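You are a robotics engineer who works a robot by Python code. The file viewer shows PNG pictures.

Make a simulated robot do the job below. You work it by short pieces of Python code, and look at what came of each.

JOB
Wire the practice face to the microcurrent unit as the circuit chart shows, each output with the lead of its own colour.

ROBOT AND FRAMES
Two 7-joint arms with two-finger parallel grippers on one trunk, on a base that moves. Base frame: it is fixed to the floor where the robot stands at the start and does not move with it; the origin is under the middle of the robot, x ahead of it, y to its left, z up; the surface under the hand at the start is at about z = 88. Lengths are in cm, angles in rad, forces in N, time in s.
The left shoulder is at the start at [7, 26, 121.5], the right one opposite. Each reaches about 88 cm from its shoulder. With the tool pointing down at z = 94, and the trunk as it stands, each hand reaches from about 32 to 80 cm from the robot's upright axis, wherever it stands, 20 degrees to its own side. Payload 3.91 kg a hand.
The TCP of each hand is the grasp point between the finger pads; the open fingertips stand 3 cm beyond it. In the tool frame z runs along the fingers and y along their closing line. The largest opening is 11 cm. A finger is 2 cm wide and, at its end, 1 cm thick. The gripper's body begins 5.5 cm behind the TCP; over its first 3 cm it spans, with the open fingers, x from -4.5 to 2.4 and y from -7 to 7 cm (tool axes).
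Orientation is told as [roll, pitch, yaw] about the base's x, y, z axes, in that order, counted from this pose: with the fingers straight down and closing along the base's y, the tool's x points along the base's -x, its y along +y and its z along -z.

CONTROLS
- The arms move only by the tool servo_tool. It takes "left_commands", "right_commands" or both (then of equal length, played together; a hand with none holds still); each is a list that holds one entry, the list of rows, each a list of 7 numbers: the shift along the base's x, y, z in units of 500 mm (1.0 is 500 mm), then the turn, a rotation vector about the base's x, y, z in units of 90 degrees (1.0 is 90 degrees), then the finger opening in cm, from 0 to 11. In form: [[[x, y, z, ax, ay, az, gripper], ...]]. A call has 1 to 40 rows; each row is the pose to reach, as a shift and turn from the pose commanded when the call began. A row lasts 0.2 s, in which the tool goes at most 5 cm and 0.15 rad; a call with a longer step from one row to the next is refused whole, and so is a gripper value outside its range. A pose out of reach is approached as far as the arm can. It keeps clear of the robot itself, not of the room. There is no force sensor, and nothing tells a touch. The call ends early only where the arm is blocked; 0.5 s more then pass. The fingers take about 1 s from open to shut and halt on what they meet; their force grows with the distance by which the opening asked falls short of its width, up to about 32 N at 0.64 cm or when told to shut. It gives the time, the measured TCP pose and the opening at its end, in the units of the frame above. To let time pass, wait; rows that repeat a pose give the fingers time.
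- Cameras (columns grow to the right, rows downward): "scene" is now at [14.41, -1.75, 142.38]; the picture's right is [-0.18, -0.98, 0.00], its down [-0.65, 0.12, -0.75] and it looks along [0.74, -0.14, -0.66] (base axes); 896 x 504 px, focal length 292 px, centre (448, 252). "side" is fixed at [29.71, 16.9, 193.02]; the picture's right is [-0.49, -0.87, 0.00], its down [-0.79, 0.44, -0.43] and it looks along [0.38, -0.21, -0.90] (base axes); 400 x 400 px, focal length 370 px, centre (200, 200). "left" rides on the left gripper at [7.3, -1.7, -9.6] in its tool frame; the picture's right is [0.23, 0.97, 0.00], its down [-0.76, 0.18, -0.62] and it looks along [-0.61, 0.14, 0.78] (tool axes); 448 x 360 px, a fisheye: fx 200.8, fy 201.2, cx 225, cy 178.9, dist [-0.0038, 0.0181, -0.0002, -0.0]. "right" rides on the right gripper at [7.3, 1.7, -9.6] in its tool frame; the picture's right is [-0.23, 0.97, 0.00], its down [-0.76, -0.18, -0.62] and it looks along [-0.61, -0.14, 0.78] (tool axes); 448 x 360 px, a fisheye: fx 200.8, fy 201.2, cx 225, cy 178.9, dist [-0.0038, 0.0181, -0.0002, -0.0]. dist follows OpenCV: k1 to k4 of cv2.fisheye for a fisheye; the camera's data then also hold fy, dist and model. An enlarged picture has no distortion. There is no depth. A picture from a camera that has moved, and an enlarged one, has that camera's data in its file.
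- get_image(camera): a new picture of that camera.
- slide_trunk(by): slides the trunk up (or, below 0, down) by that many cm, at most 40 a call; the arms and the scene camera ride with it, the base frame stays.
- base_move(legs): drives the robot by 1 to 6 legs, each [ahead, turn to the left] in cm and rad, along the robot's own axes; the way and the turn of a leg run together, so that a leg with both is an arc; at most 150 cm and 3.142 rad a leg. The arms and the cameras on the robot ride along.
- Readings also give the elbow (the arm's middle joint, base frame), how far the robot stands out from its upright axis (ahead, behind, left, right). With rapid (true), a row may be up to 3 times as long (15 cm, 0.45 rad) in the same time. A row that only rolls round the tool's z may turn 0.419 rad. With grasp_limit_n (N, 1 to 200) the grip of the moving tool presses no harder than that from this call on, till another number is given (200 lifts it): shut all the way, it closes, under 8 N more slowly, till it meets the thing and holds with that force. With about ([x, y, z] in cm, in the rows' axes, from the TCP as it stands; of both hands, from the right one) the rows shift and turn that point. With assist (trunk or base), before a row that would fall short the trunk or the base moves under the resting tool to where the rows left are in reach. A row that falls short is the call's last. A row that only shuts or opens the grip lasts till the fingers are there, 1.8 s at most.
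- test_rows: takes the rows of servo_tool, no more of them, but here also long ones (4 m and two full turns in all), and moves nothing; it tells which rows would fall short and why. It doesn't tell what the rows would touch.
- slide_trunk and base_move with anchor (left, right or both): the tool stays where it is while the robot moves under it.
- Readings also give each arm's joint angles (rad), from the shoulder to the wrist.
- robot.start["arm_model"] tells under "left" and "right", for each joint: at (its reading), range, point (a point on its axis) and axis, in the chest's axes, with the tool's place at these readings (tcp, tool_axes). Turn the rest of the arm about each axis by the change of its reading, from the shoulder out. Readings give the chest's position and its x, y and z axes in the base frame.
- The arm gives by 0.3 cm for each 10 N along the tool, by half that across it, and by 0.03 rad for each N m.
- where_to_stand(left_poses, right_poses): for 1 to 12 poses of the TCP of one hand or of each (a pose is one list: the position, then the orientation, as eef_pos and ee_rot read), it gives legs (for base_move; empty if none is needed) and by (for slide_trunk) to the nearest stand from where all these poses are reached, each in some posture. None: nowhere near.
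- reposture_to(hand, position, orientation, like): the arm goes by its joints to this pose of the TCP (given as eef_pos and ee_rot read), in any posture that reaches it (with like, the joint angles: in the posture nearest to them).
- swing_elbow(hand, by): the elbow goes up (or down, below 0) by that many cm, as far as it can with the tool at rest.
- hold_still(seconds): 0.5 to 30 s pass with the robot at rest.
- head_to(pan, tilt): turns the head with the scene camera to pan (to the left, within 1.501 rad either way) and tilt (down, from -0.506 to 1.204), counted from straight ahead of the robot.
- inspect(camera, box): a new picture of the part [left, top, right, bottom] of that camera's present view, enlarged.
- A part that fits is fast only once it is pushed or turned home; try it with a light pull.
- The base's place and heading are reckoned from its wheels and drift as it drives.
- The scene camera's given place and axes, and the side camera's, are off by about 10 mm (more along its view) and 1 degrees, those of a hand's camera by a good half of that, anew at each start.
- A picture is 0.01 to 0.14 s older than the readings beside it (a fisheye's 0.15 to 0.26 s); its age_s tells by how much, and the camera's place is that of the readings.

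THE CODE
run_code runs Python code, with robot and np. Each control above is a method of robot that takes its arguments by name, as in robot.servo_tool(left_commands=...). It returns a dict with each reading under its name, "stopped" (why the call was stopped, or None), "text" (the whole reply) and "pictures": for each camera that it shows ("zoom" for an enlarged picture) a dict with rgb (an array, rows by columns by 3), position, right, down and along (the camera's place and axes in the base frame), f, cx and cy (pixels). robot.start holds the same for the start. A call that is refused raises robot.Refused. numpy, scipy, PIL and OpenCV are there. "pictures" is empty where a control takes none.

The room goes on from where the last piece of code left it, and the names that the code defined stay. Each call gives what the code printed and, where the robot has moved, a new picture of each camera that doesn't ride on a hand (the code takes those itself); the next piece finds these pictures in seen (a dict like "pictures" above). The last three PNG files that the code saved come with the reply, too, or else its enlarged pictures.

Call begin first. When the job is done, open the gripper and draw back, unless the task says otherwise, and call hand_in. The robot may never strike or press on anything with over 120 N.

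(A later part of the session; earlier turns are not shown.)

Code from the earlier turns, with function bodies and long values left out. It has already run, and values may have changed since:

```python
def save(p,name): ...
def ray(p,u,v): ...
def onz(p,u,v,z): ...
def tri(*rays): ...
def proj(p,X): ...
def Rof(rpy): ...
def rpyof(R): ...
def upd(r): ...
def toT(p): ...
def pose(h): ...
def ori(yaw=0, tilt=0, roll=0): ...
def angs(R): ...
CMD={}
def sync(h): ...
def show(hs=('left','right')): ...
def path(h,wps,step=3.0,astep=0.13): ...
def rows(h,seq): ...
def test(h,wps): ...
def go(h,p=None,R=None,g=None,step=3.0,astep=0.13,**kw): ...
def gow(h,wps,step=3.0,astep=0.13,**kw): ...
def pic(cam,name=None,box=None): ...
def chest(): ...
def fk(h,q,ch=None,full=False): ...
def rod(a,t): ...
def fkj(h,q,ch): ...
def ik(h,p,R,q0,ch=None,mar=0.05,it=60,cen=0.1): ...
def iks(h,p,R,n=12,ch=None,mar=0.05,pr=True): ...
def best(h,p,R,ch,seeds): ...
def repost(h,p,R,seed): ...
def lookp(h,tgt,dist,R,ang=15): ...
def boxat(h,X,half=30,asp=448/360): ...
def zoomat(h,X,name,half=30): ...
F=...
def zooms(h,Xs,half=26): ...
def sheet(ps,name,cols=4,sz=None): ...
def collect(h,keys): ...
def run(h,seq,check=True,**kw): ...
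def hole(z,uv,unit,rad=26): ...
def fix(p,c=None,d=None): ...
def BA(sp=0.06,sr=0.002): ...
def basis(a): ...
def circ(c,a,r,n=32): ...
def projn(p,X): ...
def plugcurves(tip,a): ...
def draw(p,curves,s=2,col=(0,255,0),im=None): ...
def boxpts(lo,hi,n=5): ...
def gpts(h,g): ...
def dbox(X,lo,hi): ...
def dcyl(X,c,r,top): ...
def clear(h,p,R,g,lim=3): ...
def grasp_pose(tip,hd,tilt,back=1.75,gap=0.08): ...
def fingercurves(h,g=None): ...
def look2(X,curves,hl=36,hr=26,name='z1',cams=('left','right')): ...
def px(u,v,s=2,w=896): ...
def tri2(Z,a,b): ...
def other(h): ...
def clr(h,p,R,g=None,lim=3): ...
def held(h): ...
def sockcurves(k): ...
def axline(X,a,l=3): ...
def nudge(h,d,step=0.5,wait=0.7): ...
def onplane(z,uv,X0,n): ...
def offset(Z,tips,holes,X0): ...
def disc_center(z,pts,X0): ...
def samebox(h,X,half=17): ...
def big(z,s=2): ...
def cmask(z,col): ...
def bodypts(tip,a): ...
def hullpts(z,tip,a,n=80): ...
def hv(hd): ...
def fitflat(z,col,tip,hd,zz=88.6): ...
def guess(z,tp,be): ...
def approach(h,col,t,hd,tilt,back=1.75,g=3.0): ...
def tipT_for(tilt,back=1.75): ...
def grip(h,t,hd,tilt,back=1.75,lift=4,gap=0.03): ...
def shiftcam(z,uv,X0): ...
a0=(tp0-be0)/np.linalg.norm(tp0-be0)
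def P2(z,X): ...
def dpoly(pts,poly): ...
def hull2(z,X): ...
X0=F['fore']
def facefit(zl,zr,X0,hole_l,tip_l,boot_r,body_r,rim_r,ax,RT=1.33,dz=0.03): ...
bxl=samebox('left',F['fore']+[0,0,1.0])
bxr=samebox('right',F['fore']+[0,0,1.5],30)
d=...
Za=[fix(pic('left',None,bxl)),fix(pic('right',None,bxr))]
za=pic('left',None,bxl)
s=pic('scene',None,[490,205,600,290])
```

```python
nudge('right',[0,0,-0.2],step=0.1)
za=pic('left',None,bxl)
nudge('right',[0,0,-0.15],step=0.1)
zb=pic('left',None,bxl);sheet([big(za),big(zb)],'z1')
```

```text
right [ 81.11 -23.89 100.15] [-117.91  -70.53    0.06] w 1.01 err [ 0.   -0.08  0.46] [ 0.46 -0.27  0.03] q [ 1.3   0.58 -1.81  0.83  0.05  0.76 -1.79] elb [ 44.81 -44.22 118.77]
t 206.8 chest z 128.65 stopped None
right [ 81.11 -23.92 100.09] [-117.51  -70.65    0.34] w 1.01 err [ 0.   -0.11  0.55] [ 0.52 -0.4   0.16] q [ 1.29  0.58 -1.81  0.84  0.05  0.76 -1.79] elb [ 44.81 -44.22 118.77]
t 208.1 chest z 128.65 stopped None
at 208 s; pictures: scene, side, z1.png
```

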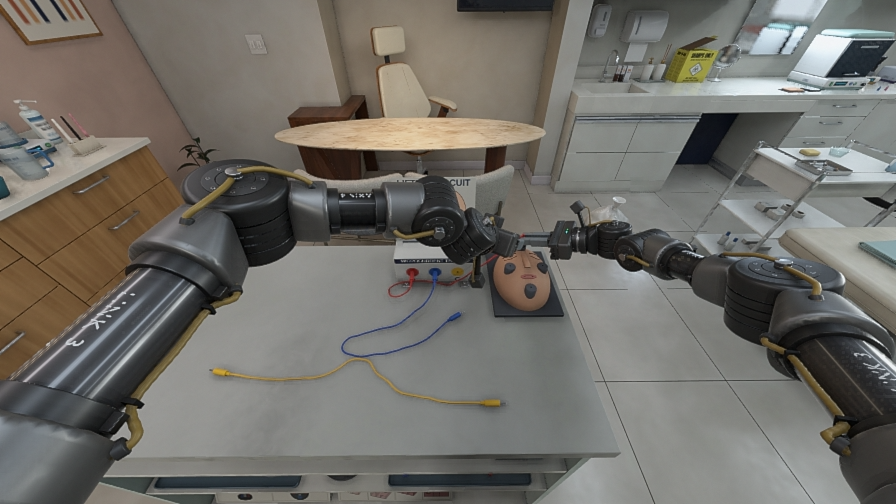

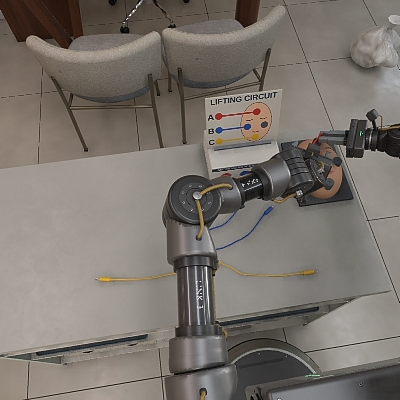

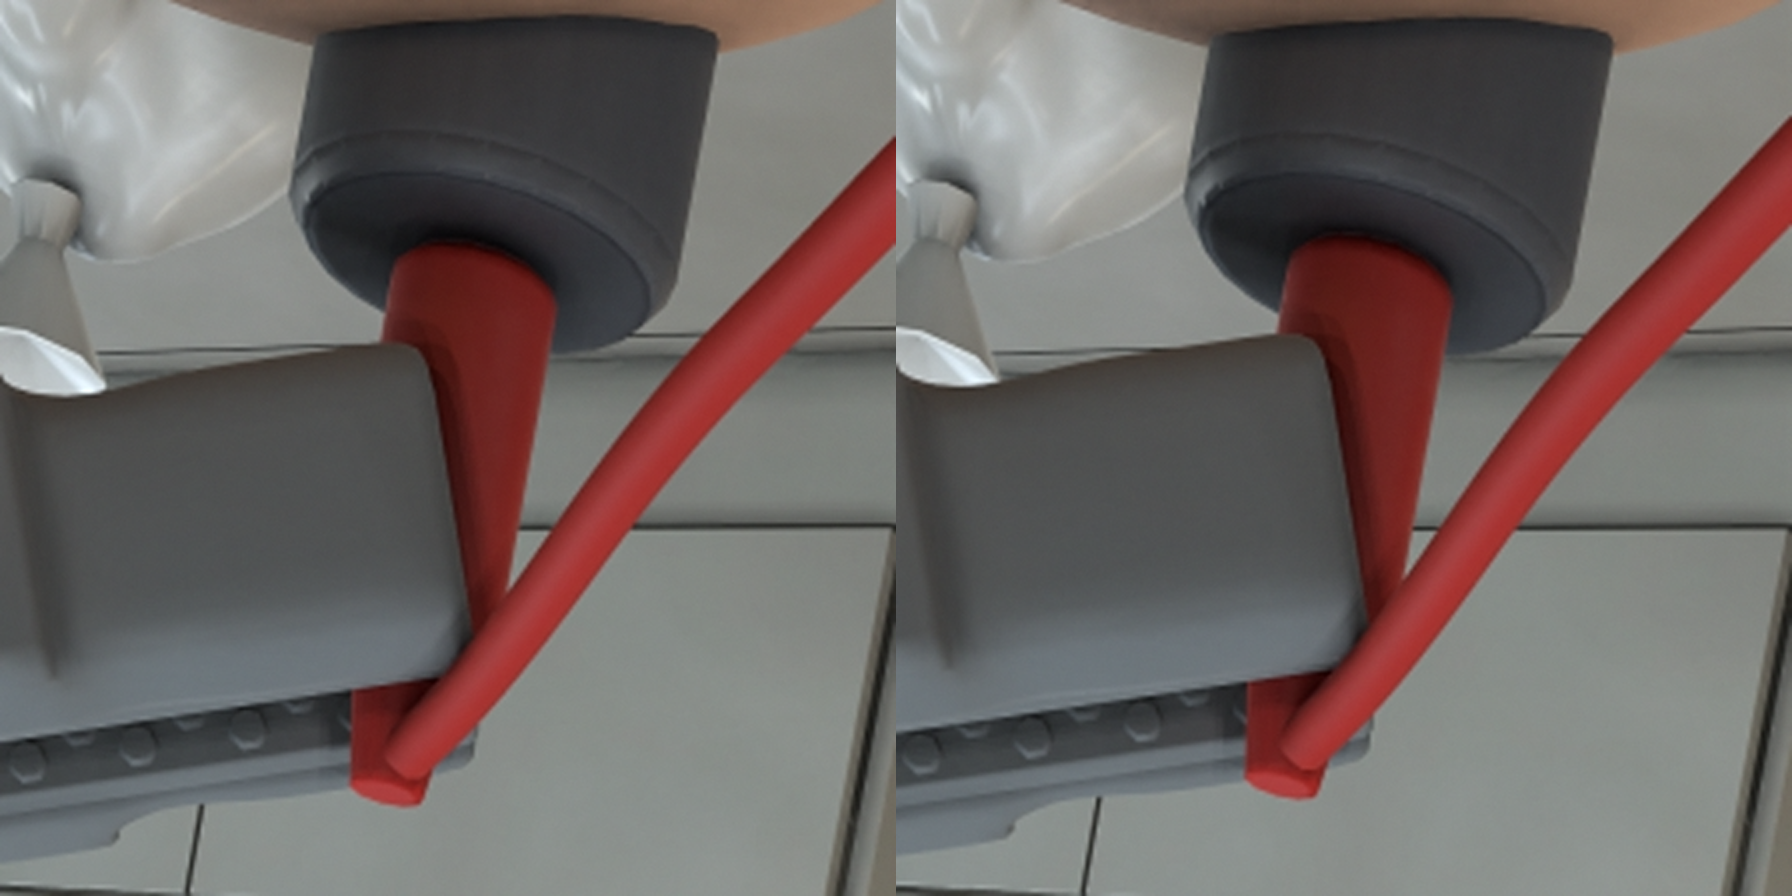

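```python
nudge('right',[0,0,-0.12],step=0.1)
za=pic('left',None,bxl)
nudge('right',[0,0,0.8],step=0.12)
zb=pic('left',None,bxl);sheet([big(za),big(zb)],'z1')
```

```text
right [ 81.1  -23.92 100.09] [-117.4   -70.7     0.63] w 1.01 err [-0.   -0.12  0.67] [ 0.52 -0.51  0.01] q [ 1.29  0.58 -1.81  0.83  0.05  0.76 -1.79] elb [ 44.74 -44.42 118.78]
t 209.3 chest z 128.65 stopped None
right [ 81.15 -23.88 100.13] [-118.37  -69.84   -0.52] w 1.01 err [ 0.04 -0.08 -0.09] [-0.05  0.23  0.11] q [ 1.31  0.59 -1.82  0.86  0.04  0.74 -1.79] elb [ 44.6  -44.76 119.49]
t 212.1 chest z 128.77 stopped None
at 212 s; pictures: scene, side, z1.png
```

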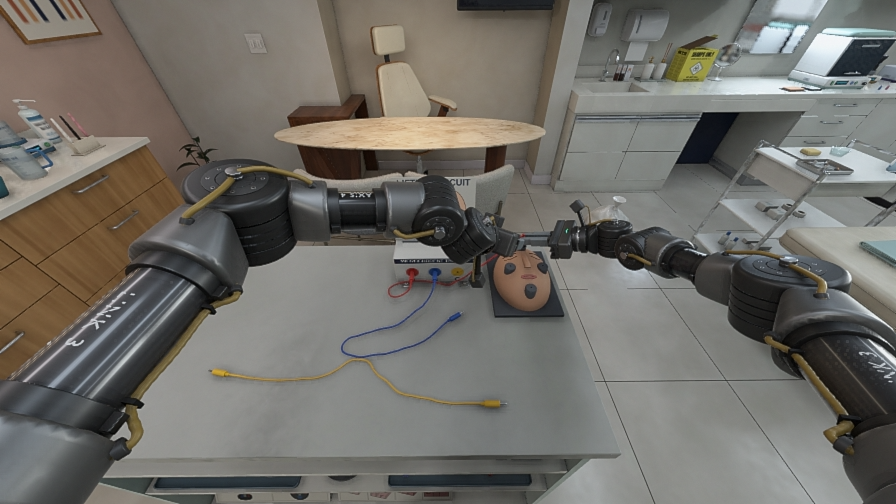

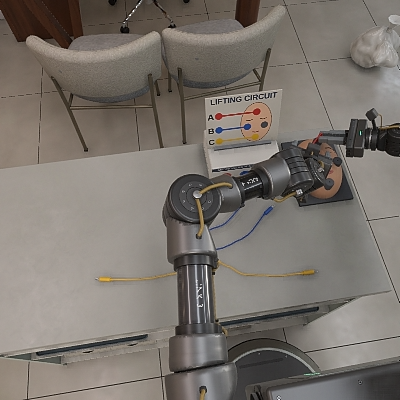

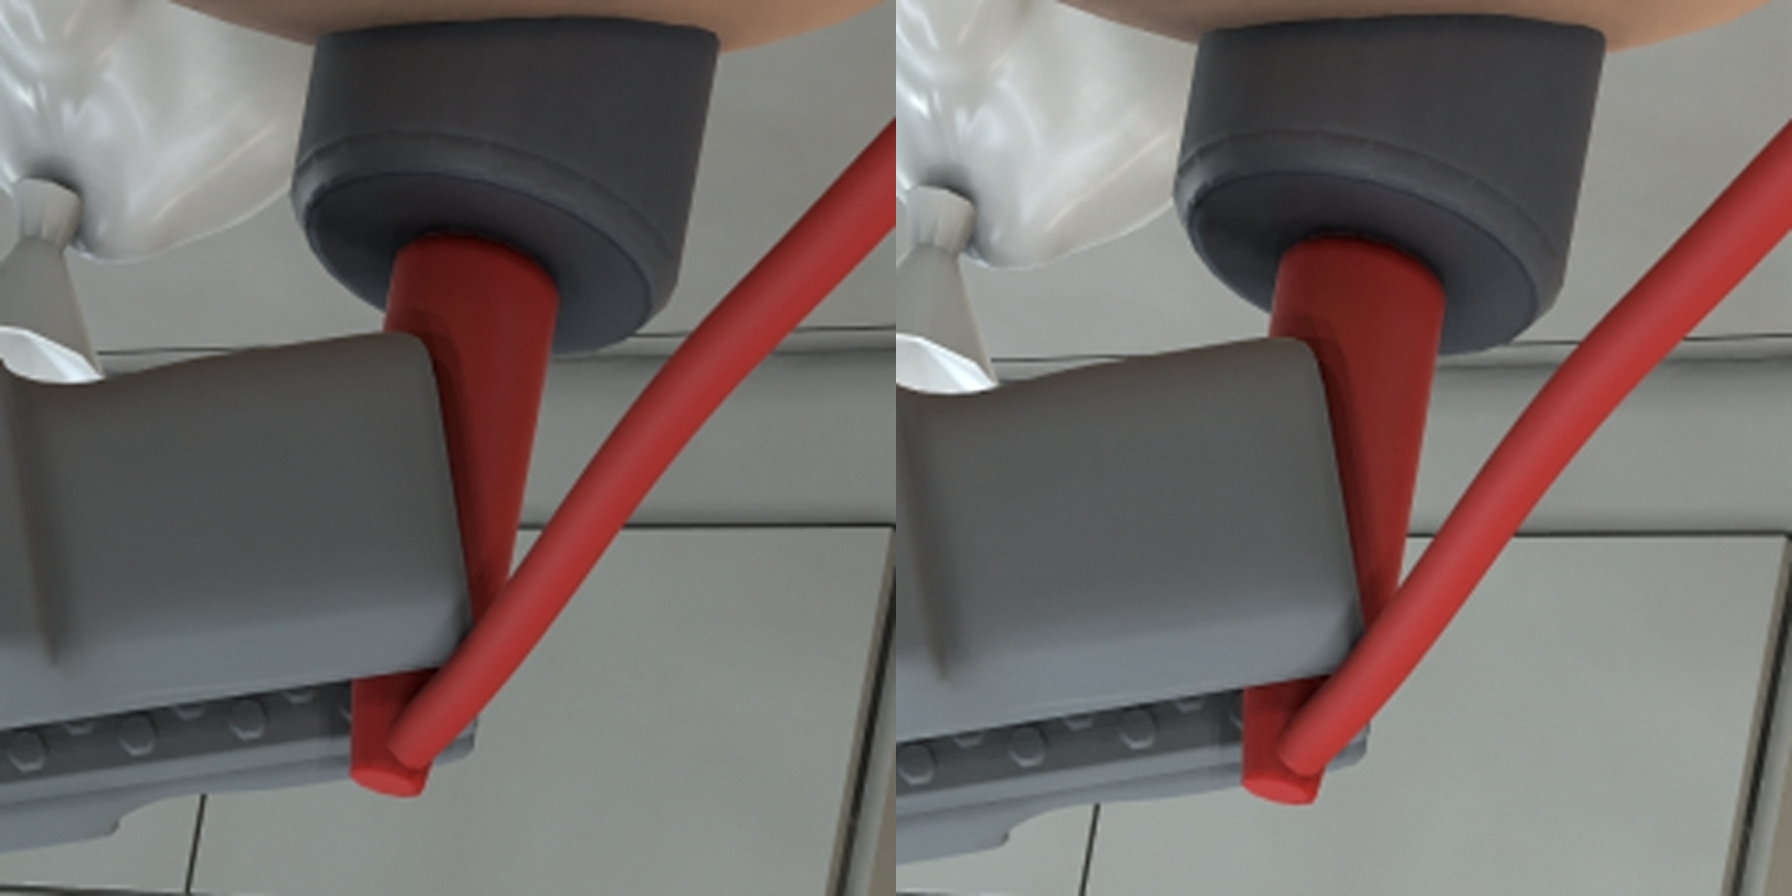

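```python
nudge('right',[0,0,0.12],step=0.12)
za=pic('left',None,bxl)
nudge('right',[0,0,-0.7],step=0.15,wait=0.5)
nudge('right',[0,0,0.5],step=0.15,wait=0.5)
go('right',g=2.8)
p,R=CMD['right'];go('right',p-R[:,2]*3+[0,0,0.5],step=0.7);go('right',p-R[:,2]*7+[0,0,4],step=1.5);upd(robot.hold_still(seconds=0.8))
zb=pic('left',None,bxl);sheet([big(za),big(zb)],'z1');show()
```

```text
right [ 81.24 -23.86 100.28] [-118.6   -69.73   -0.8 ] w 1.01 err [ 0.13 -0.06 -0.06] [-0.11  0.37  0.15] q [ 1.31  0.59 -1.82  0.87  0.03  0.74 -1.79] elb [ 44.51 -44.21 119.61]
t 213.4 chest z 128.77 stopped None
right [ 81.04 -23.86 100.18] [-117.69  -70.59    0.23] w 1.01 err [-0.06 -0.05  0.54] [ 0.48 -0.34  0.1 ] q [ 1.3   0.58 -1.81  0.84  0.05  0.76 -1.79] elb [ 44.78 -44.28 119.11]
t 215.1 chest z 128.79 stopped None
right [ 81.08 -23.83 100.2 ] [-118.43  -70.13   -0.52] w 1.01 err [-0.03 -0.03  0.06] [0.2  0.09 0.05] q [ 1.31  0.59 -1.81  0.85  0.04  0.75 -1.79] elb [ 44.86 -44.44 119.5 ]
t 216.9 chest z 128.69 stopped None
left [ 71.5  -12.27 108.95] [-33.29  55.     0.06] w 7.95 err [ 0.12  0.13 -0.11] [ 0.03 -0.02 -0.24] q [ 1.63  0.   -1.78  1.44 -0.66 -0.61  2.23] elb [ 50.58  22.89 130.13]
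right [ 78.13 -29.65 106.56] [-118.43  -70.13   -0.52] w 2.84 err [ 0.12 -0.03  0.02] [0.2  0.09 0.05] q [ 1.44  0.8  -1.84  1.1  -0.02  0.73 -1.78] elb [ 41.11 -50.87 124.05]
t 221.3 chest z 128.69 stopped None
at 221 s; pictures: scene, side, z1.png
```

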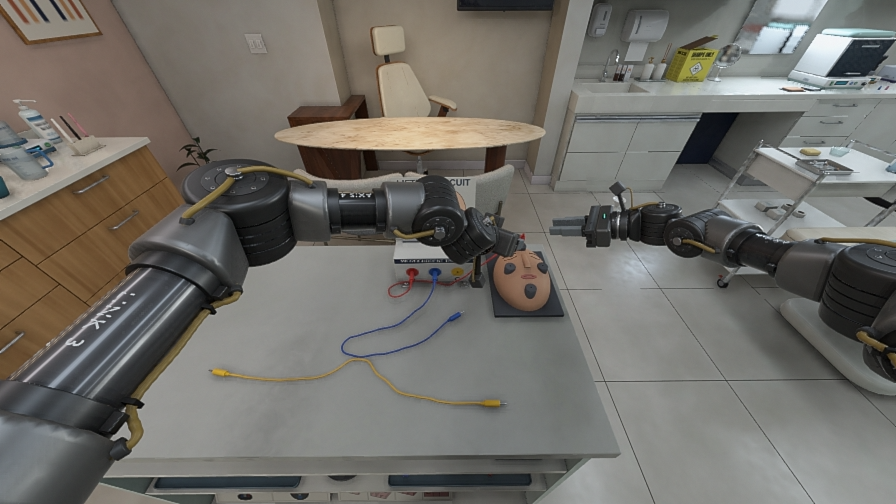

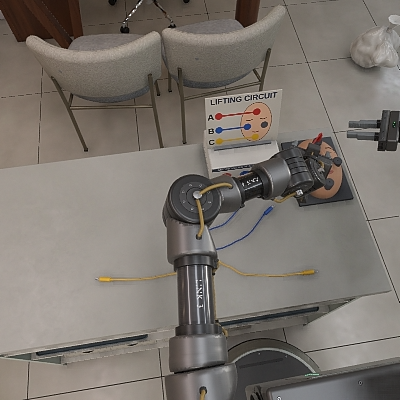

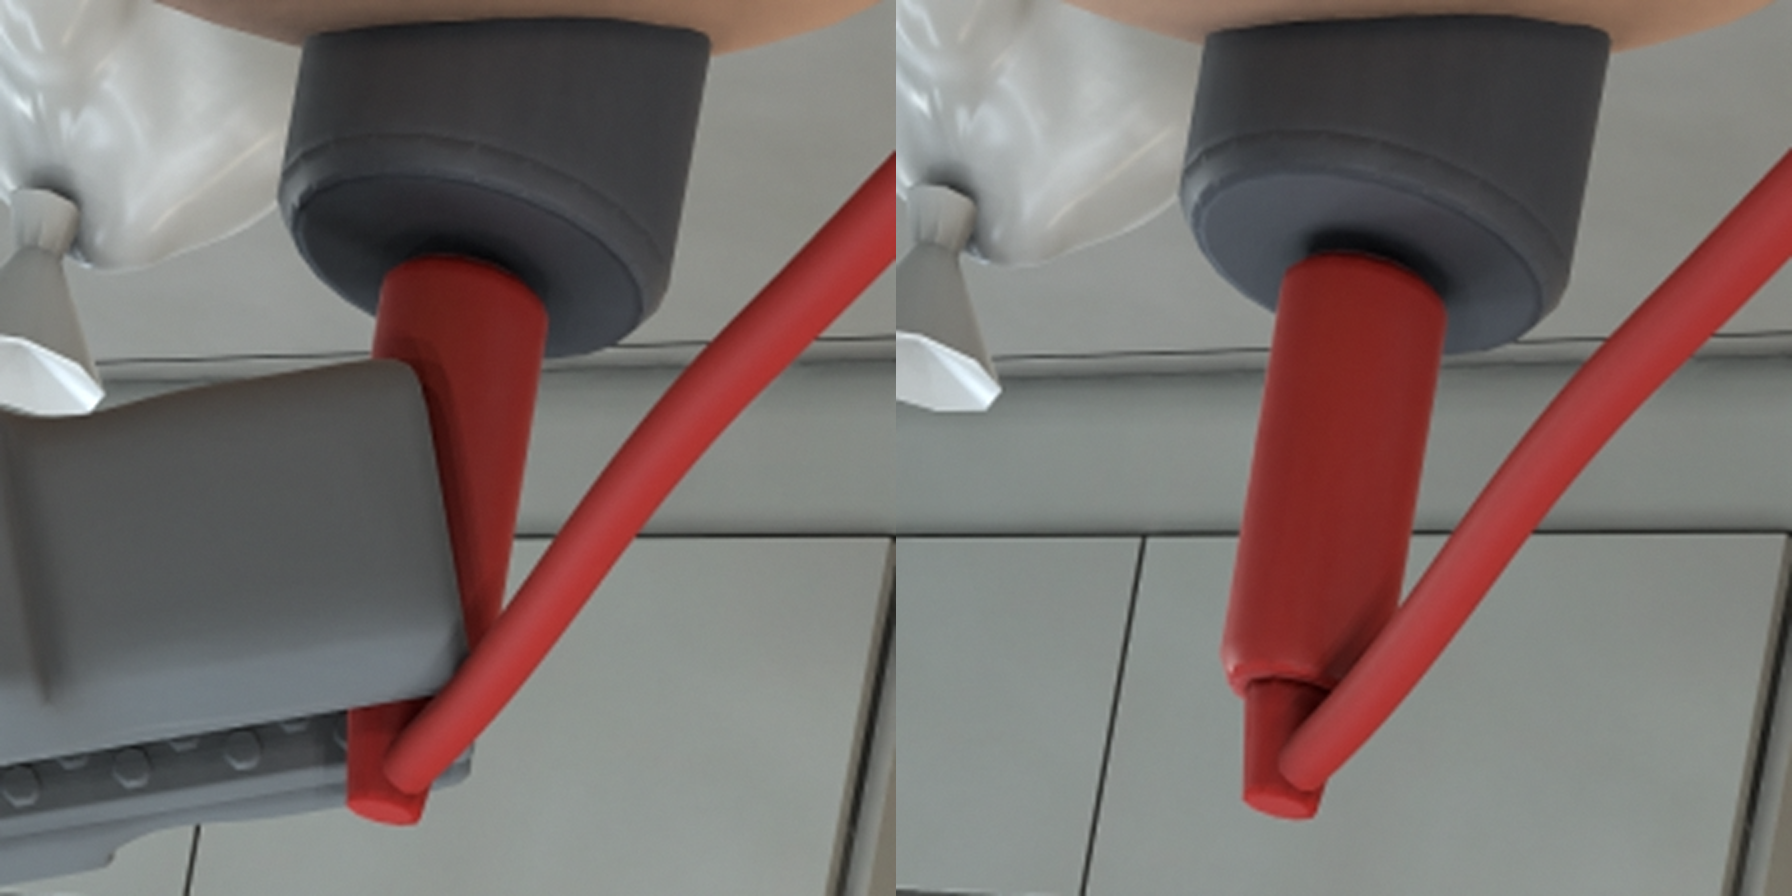

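```python
go('right',p-R[:,2]*3+[0,0,0.5],step=1.5);go('right',p+[0,0,0.05],step=0.7);upd(robot.hold_still(seconds=0.6));show(['right'])
go('right',g=1.8);go('right',g=0);upd(robot.hold_still(seconds=0.5));show(['right'])
nudge('right',[0,0,-0.7],step=0.12)
nudge('right',[0,0,-0.15],step=0.12)
za=pic('left',None,bxl)
nudge('right',[0,0,-0.1],step=0.12)
zb=pic('left',None,bxl);sheet([big(za),big(zb)],'z1')
```

```text
right [ 80.99 -23.85 100.13] [-118.43  -70.13   -0.52] w 2.84 err [-0.12 -0.04 -0.06] [0.2  0.09 0.05] q [ 1.3   0.59 -1.81  0.86  0.03  0.74 -1.79] elb [ 44.57 -44.52 119.39]
t 224.9 chest z 128.69 stopped None
right [ 81.02 -23.63 100.08] [-118.43  -70.13   -0.46] w 1.03 err [-0.09  0.17 -0.11] [0.19 0.08 0.  ] q [ 1.3   0.59 -1.81  0.86  0.03  0.74 -1.79] elb [ 44.77 -44.4  119.36]
t 227.0 chest z 128.69 stopped None
right [ 80.96 -23.73 100.05] [-117.74  -70.82    0.23] w 1.03 err [-0.14  0.08  0.56] [ 0.69 -0.45  0.04] q [ 1.29  0.58 -1.8   0.84  0.04  0.76 -1.8 ] elb [ 44.73 -43.97 118.93]
t 229.3 chest z 128.81 stopped None
right [ 80.96 -23.74 100.04] [-117.46  -70.93    0.52] w 1.03 err [-0.15  0.07  0.7 ] [ 0.74 -0.59  0.06] q [ 1.29  0.58 -1.8   0.83  0.05  0.76 -1.8 ] elb [ 44.75 -43.84 118.76]
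t 230.5 chest z 128.81 stopped None
right [ 80.96 -23.74 100.03] [-117.34  -71.05    0.57] w 1.03 err [-0.15  0.07  0.79] [ 0.84 -0.66  0.12] q [ 1.29  0.58 -1.8   0.83  0.05  0.76 -1.8 ] elb [ 44.78 -43.83 119.01]
t 231.5 chest z 128.8 stopped None
at 232 s; pictures: scene, side, z1.png
```

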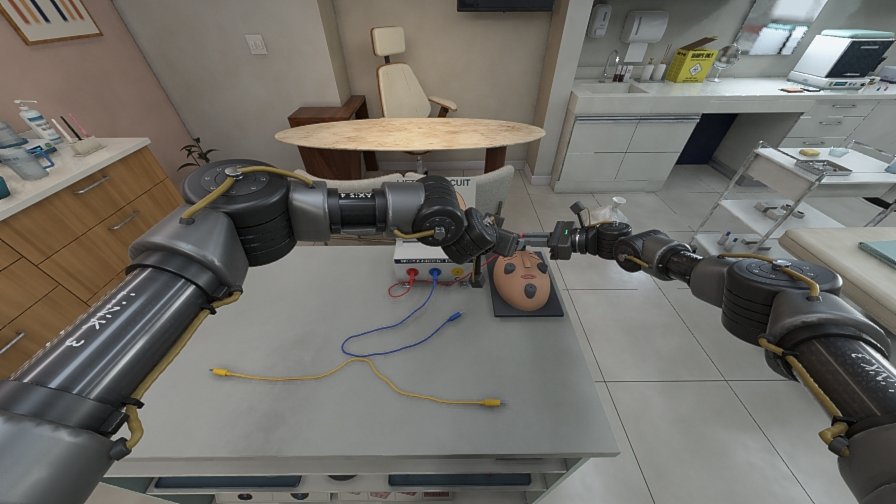

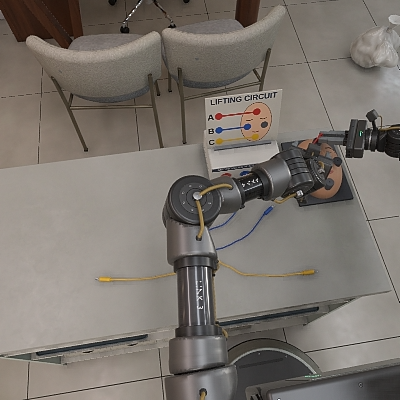

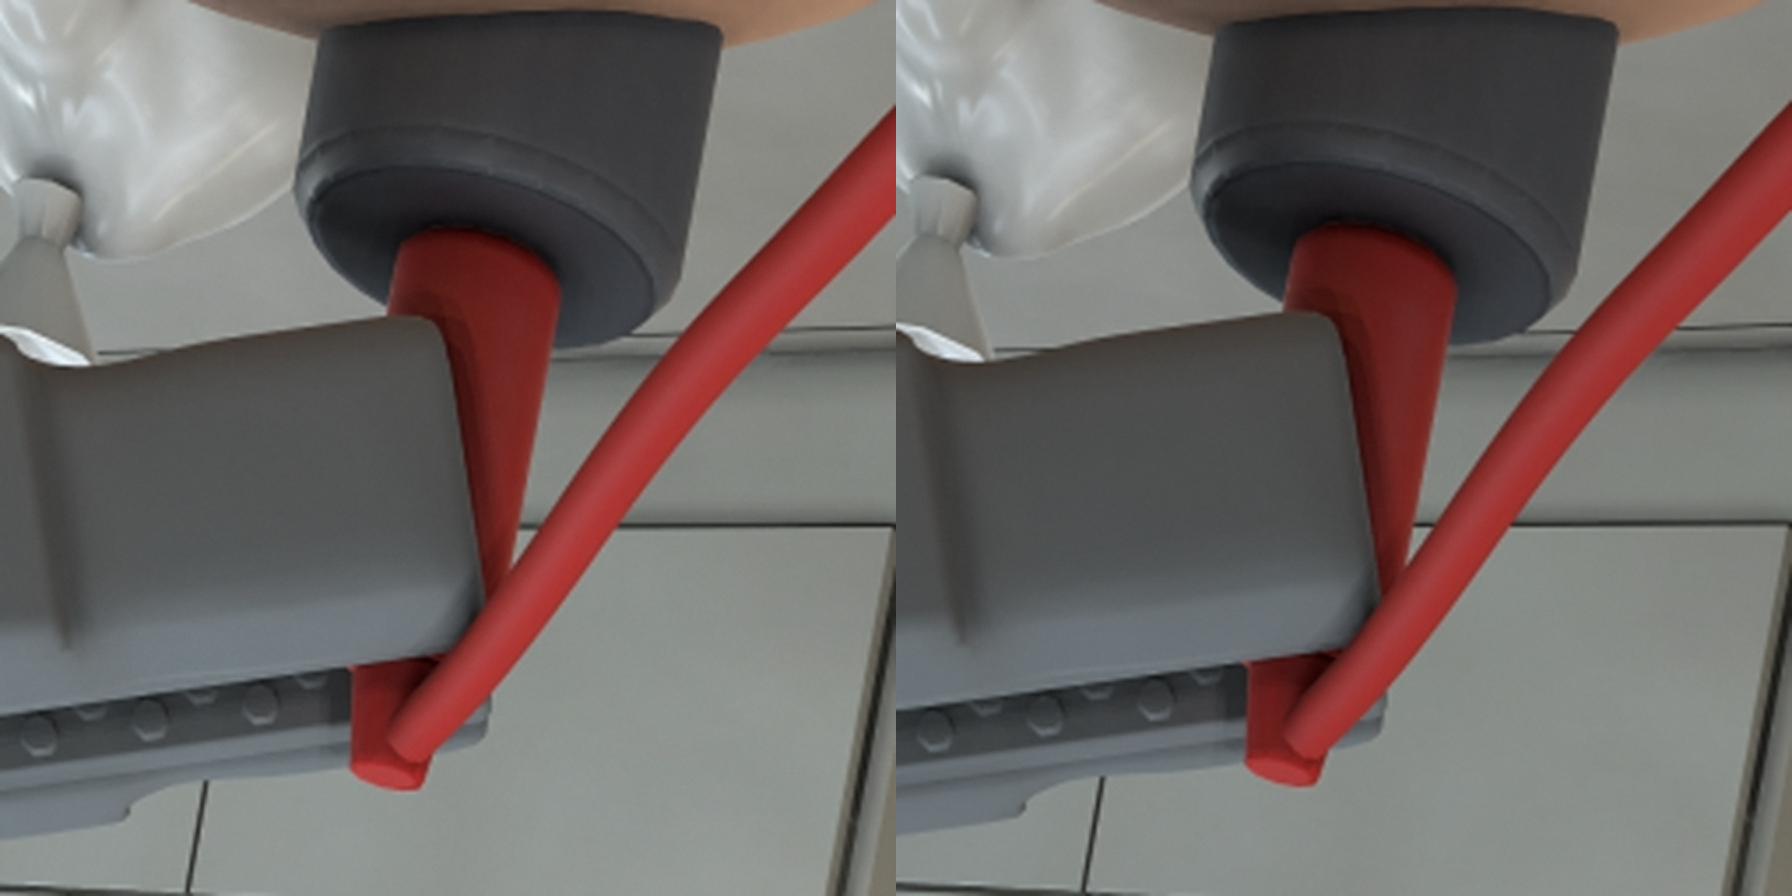

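```python
nudge('right',[0,0,0.62],step=0.15,wait=0.5)
go('right',g=2.8)
p,R=CMD['right'];go('right',p-R[:,2]*3+[0,0,0.7],step=0.7);go('right',p-R[:,2]*7+[0,0,4],step=1.5);upd(robot.hold_still(seconds=0.8))
zb=pic('left',None,bxl)
gow('left',[([62,2,112],None),([56,24,113],ori(-55,25))])
s=pic('scene',None,[370,210,570,370]);sheet([big(zb),s['rgb']],'z1');show()
```

```text
right [ 80.99 -23.72 100.06] [-118.09  -70.36   -0.17] w 1.03 err [-0.11  0.09  0.2 ] [ 0.34 -0.12  0.08] q [ 1.3   0.59 -1.8   0.85  0.04  0.75 -1.8 ] elb [ 44.73 -44.31 119.16]
t 233.2 chest z 128.85 stopped None
left [ 56.09  24.06 112.82] [-54.95  25.04  -0.4 ] w 7.95 err [ 0.09  0.06 -0.18] [-0.24  0.28 -0.12] q [ 1.94  0.89 -1.8   2.12 -1.07  0.11  1.89] elb [ 37.28  53.69 137.68]
right [ 78.02 -29.64 106.29] [-117.57  -69.96    0.46] w 2.84 err [ 0.01 -0.03  0.03] [-0.11 -0.12 -0.  ] q [ 1.43  0.79 -1.84  1.09 -0.03  0.73 -1.79] elb [ 41.08 -50.89 124.02]
t 240.8 chest z 128.89 stopped None
at 241 s; pictures: scene, side, z1.png
```

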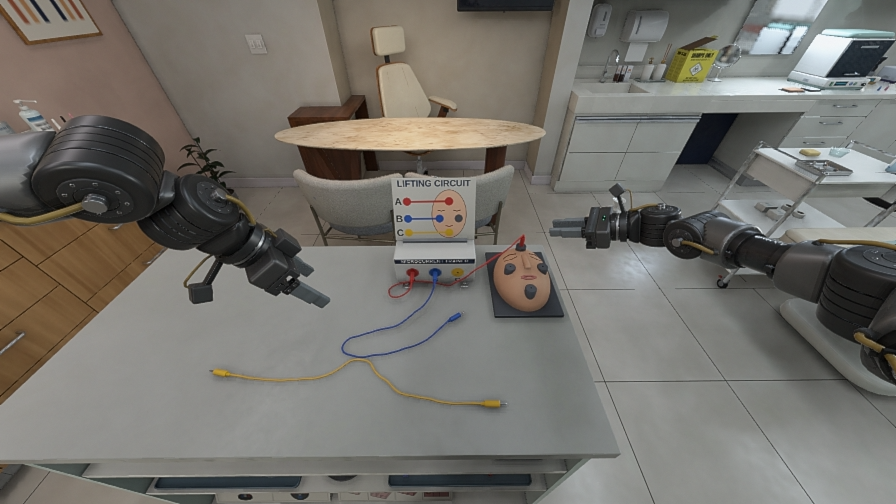

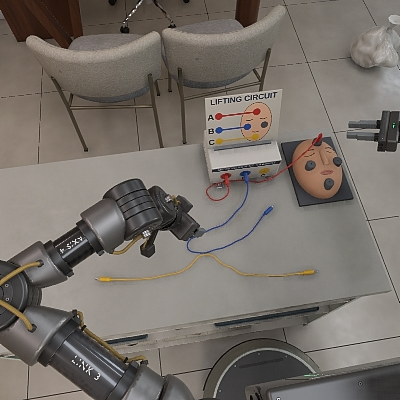

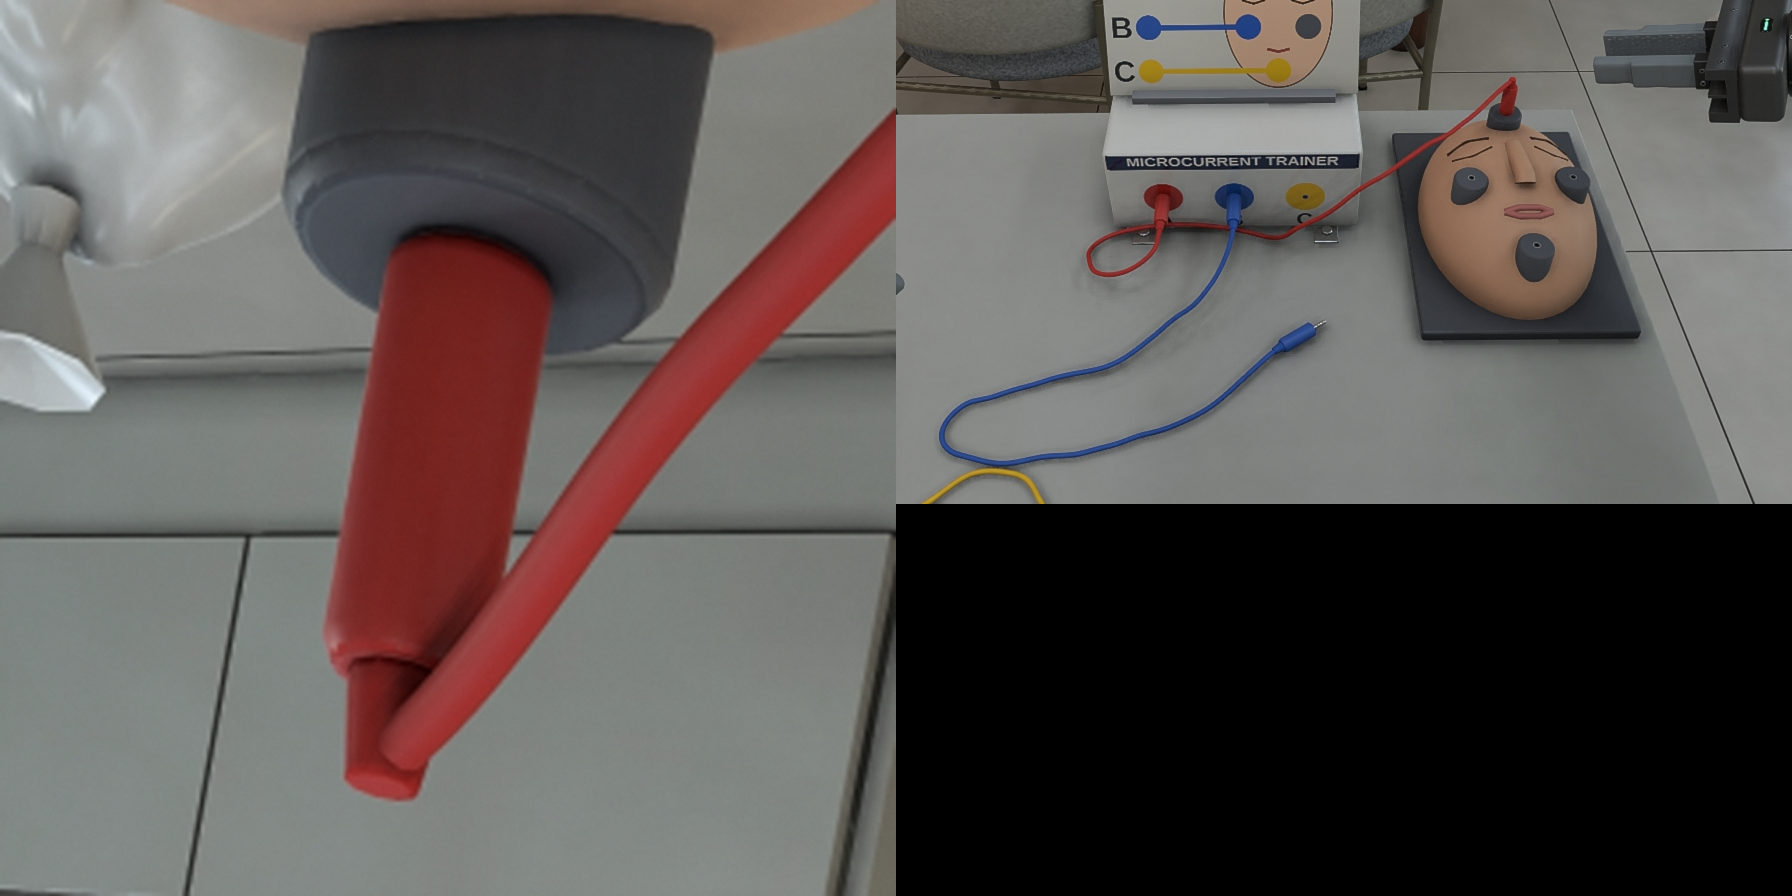

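```python
s0=pic('scene');t,hd=guess(s0,(463,312),(447,321));print(t,hd)
pg,Rg=grasp_pose(t+[-0.3,-0.8,0],hd,20);print(pg,clr('right',pg,Rg,3,4))
wp=[([68,-26,112],ori(-110,-40),4),([62,-12,110],ori(-80,0),4),(pg+[0,0,12],Rg,4),(pg+[0,0,6],Rg,4)]
test('right',wp+[(pg,Rg)])
gow('right',wp);upd(robot.hold_still(seconds=0.7));show(['right'])
z=zooms('right',[t-hv(hd)*2.5],50)[0];save(z,'z1.png')
```

```text
len 4.95
[66.63 -3.69 88.6 ] -55.963283012023496
[64.   -1.03 91.17] {'fing-table': 0.01}
every row is in reach
right [64.   -1.03 97.22] [-55.98  19.88  -0.11] w 4.04 err [0.01 0.01 0.05] [ 0.04  0.16 -0.05] q [ 1.75 -0.32 -2.27  1.13 -1.22  0.24 -2.29] elb [ 47.9  -11.61 133.01]
t 246.0 chest z 128.86 stopped None
at 246 s; pictures: scene, side, z1.png
```

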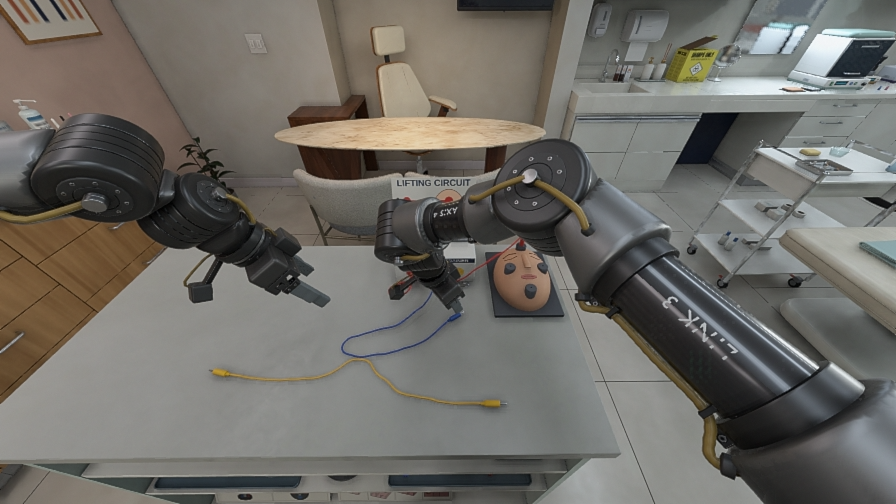

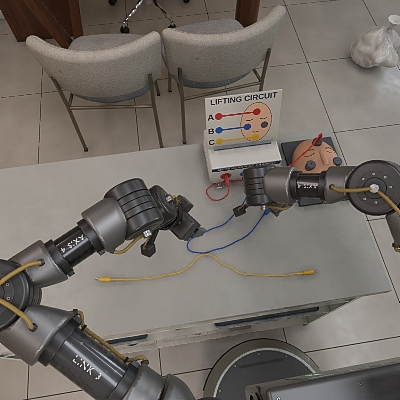

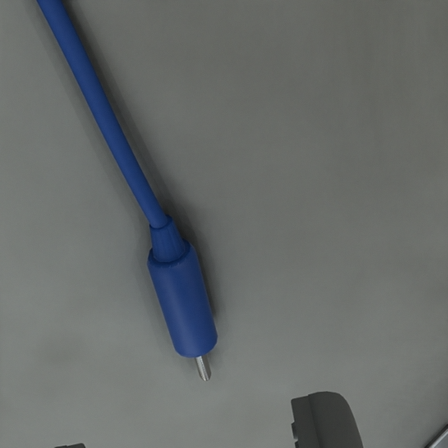

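```python
t0,h0=fitflat(z,'blue',*guess(z,(207,379),(161,220)))
t,hd,im0=approach('right','blue',t0,h0,20,back=1.7)
assert np.linalg.norm(t-t0)<0.3
im1=grip('right',t,hd,20,back=1.7,lift=5)
sheet([im0,im1],'z1')
```

```text
len 5.18
tip [66.43 -4.9  88.6 ] hd -56.7 med res 0.28
right [64.13 -1.4  91.9 ] [-56.49  19.88  -0.23] w 3.01 err [-0.03  0.05 -0.07] [-0.02  0.25  0.11] q [ 1.61 -0.33 -2.27  1.01 -1.22  0.15 -2.34] elb [ 47.82 -11.36 128.29]
t 247.9 chest z 128.91 stopped None
tip [66.3  -4.83 88.6 ] hd -57.4 med res 1.07
right [64.2  -1.37 91.19] [-57.18  19.94  -0.17] w 3.0 err [0.08 0.03 0.07] [-0.04  0.17 -0.21] q [ 1.59 -0.34 -2.29  0.99 -1.22  0.15 -2.34] elb [ 47.69 -11.35 127.15]
t 249.3 chest z 128.91 stopped None
right [64.11 -1.42 91.09] [-57.07  20.17  -0.  ] w 1.03 err [-0.   -0.02 -0.03] [-0.14 -0.09 -0.03] q [ 1.59 -0.34 -2.28  0.99 -1.22  0.14 -2.34] elb [ 47.71 -10.93 127.39]
t 250.4 chest z 128.91 stopped None
right [64.13 -1.48 96.13] [-57.07  20.     0.06] w 1.03 err [ 0.01 -0.08  0.01] [ 0.03 -0.04 -0.01] q [ 1.69 -0.3  -2.22  1.09 -1.27  0.18 -2.32] elb [ 48.13 -12.31 131.17]
t 252.5 chest z 128.91 stopped None
at 252 s; pictures: scene, side, z1.png
```

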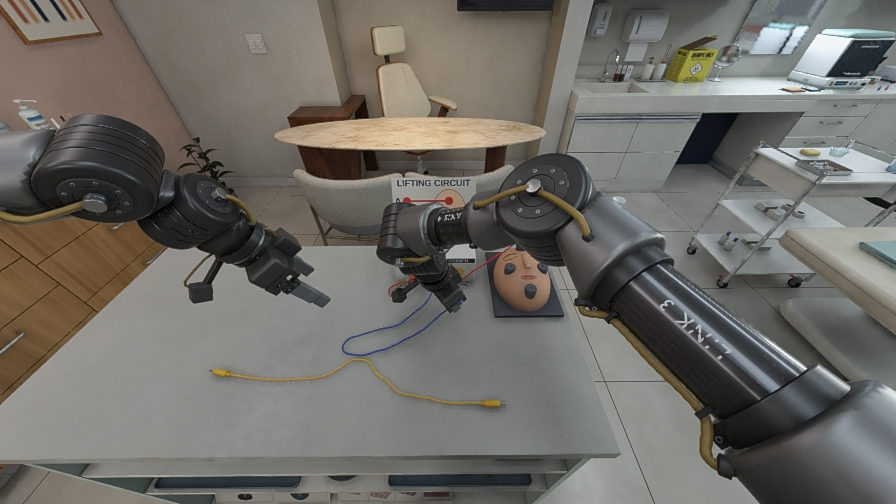

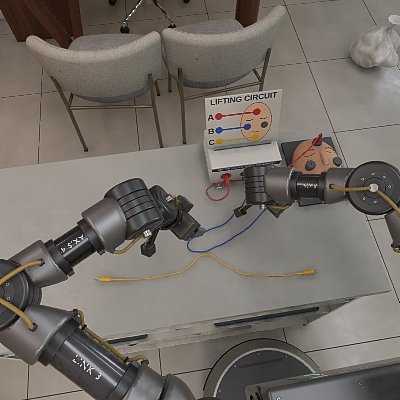

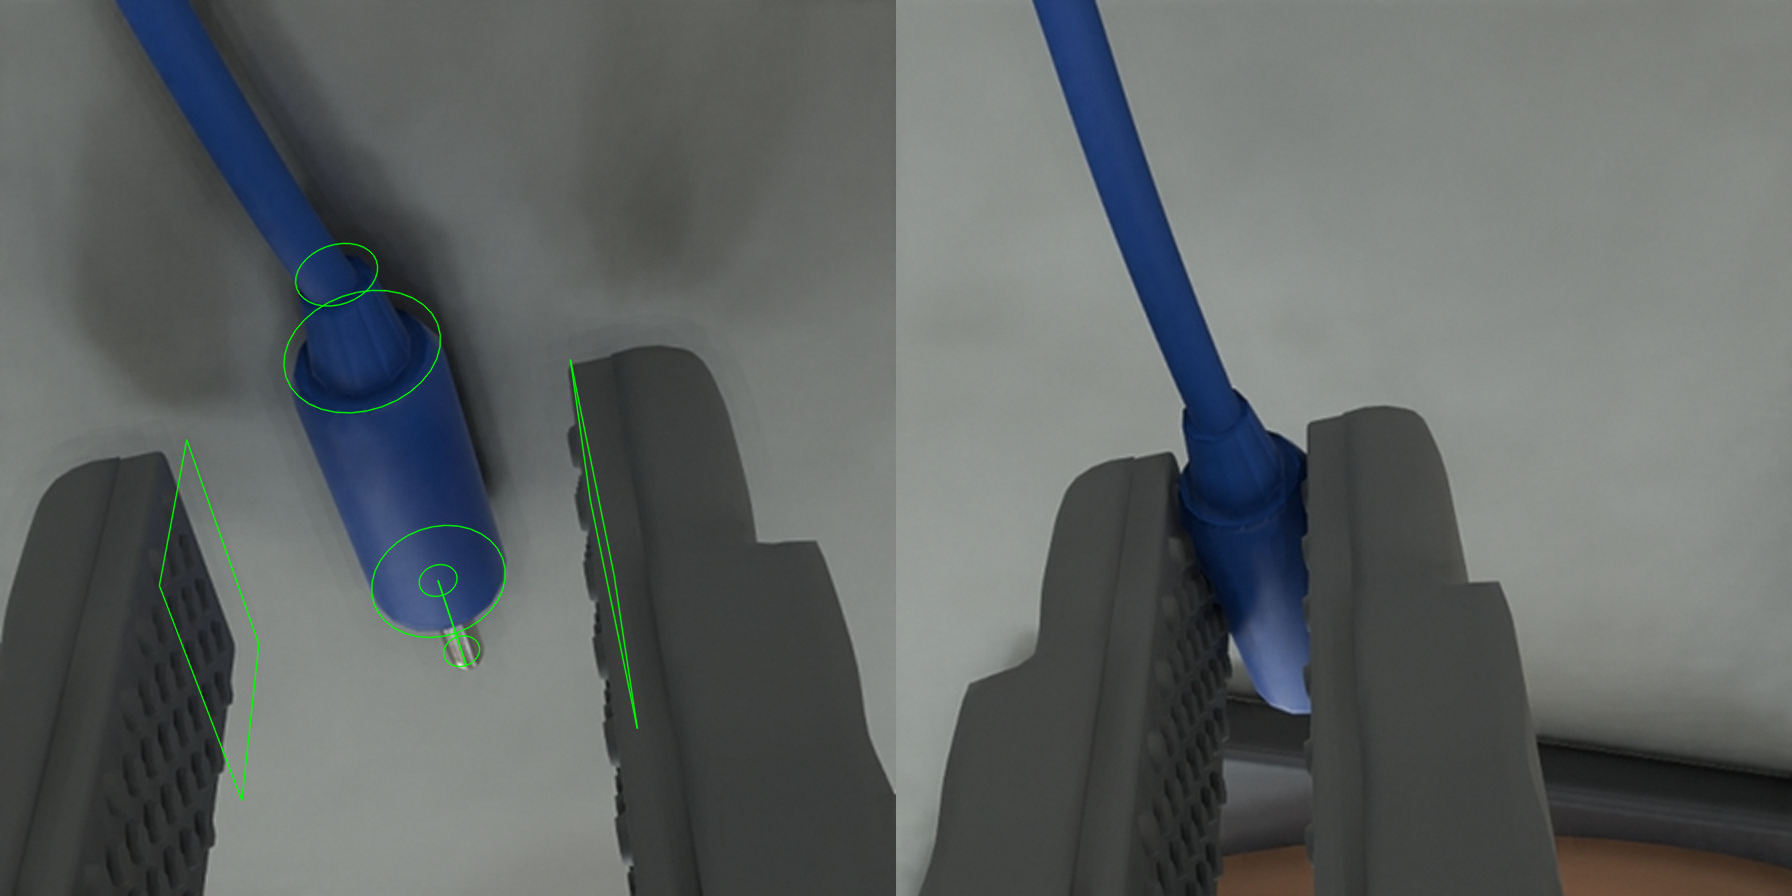

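```python
tT=np.array([-3.3,0.04,3.8])
R=ori(-138,-70);p=F['cheekL']+[0,0,2.5]-R@tT;print(p)
wp=[([63,-6,103],ori(-85,0)),([66,-14,105],ori(-125,-45)),(p+[-2,0,1.5],R),(p,R)]
for pp,RR,g in path('right',wp)[::2]: print(clr('right',pp,RR,1.1),end='')
gow('right',wp,step=1.8,astep=0.1);show(['right'])
Rl=ori(-52,55);pl=lookp('left',F['cheekL']+[0,0,1.5],28,Rl,14);print(pl,clr('left',pl,Rl,8,6))
test('left',[([60,8,111],Rl,8),(pl,Rl,8)])
```

```text
[ 72.89 -18.82 103.35]
{}{}{}{}{}{}{}{}{}right [ 72.82 -18.86 103.2 ] [-137.91  -70.19    0.11] w 1.03 err [-0.07 -0.04 -0.15] [ 0.1  -0.17 -0.02] q [ 1.17  0.83 -1.55  1.68 -0.06 -0.16 -1.83] elb [ 38.57 -51.8  118.64]
t 257.7 chest z 129.23 stopped None
[ 67.4   -5.07 108.46] {}
every row is in reach
at 258 s; pictures: scene, side
```

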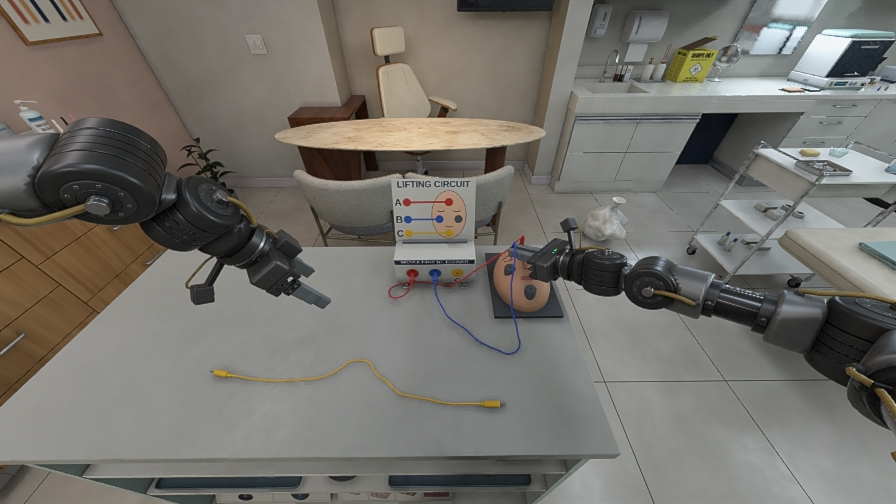

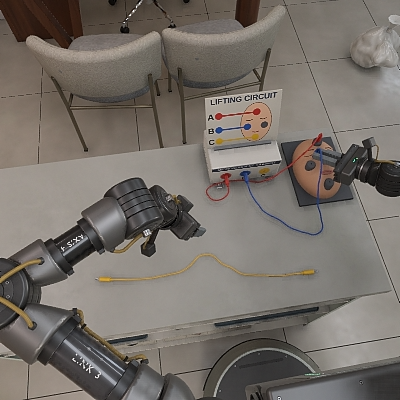

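```python
gow('left',[([60,8,111],Rl,8),(pl,Rl,8)],step=2.5);upd(robot.hold_still(seconds=0.8));show()
Z=look2(F['cheekL']+[0,0,3.3],[],40,48)
```

```text
left [ 67.41  -4.97 108.44] [-51.85  54.77  -0.06] w 7.95 err [ 0.01  0.1  -0.02] [0.16 0.16 0.1 ] q [ 1.52  0.33 -1.7   1.7  -0.51 -0.41  1.8 ] elb [ 49.57  35.42 127.12]
right [ 72.79 -18.77 103.17] [-137.8   -70.19    0.11] w 1.03 err [-0.1   0.05 -0.18] [ 0.1  -0.17  0.1 ] q [ 1.16  0.83 -1.55  1.67 -0.05 -0.16 -1.83] elb [ 38.57 -51.84 118.89]
t 261.9 chest z 129.6 stopped None
at 262 s; pictures: scene, side, z1.png
```

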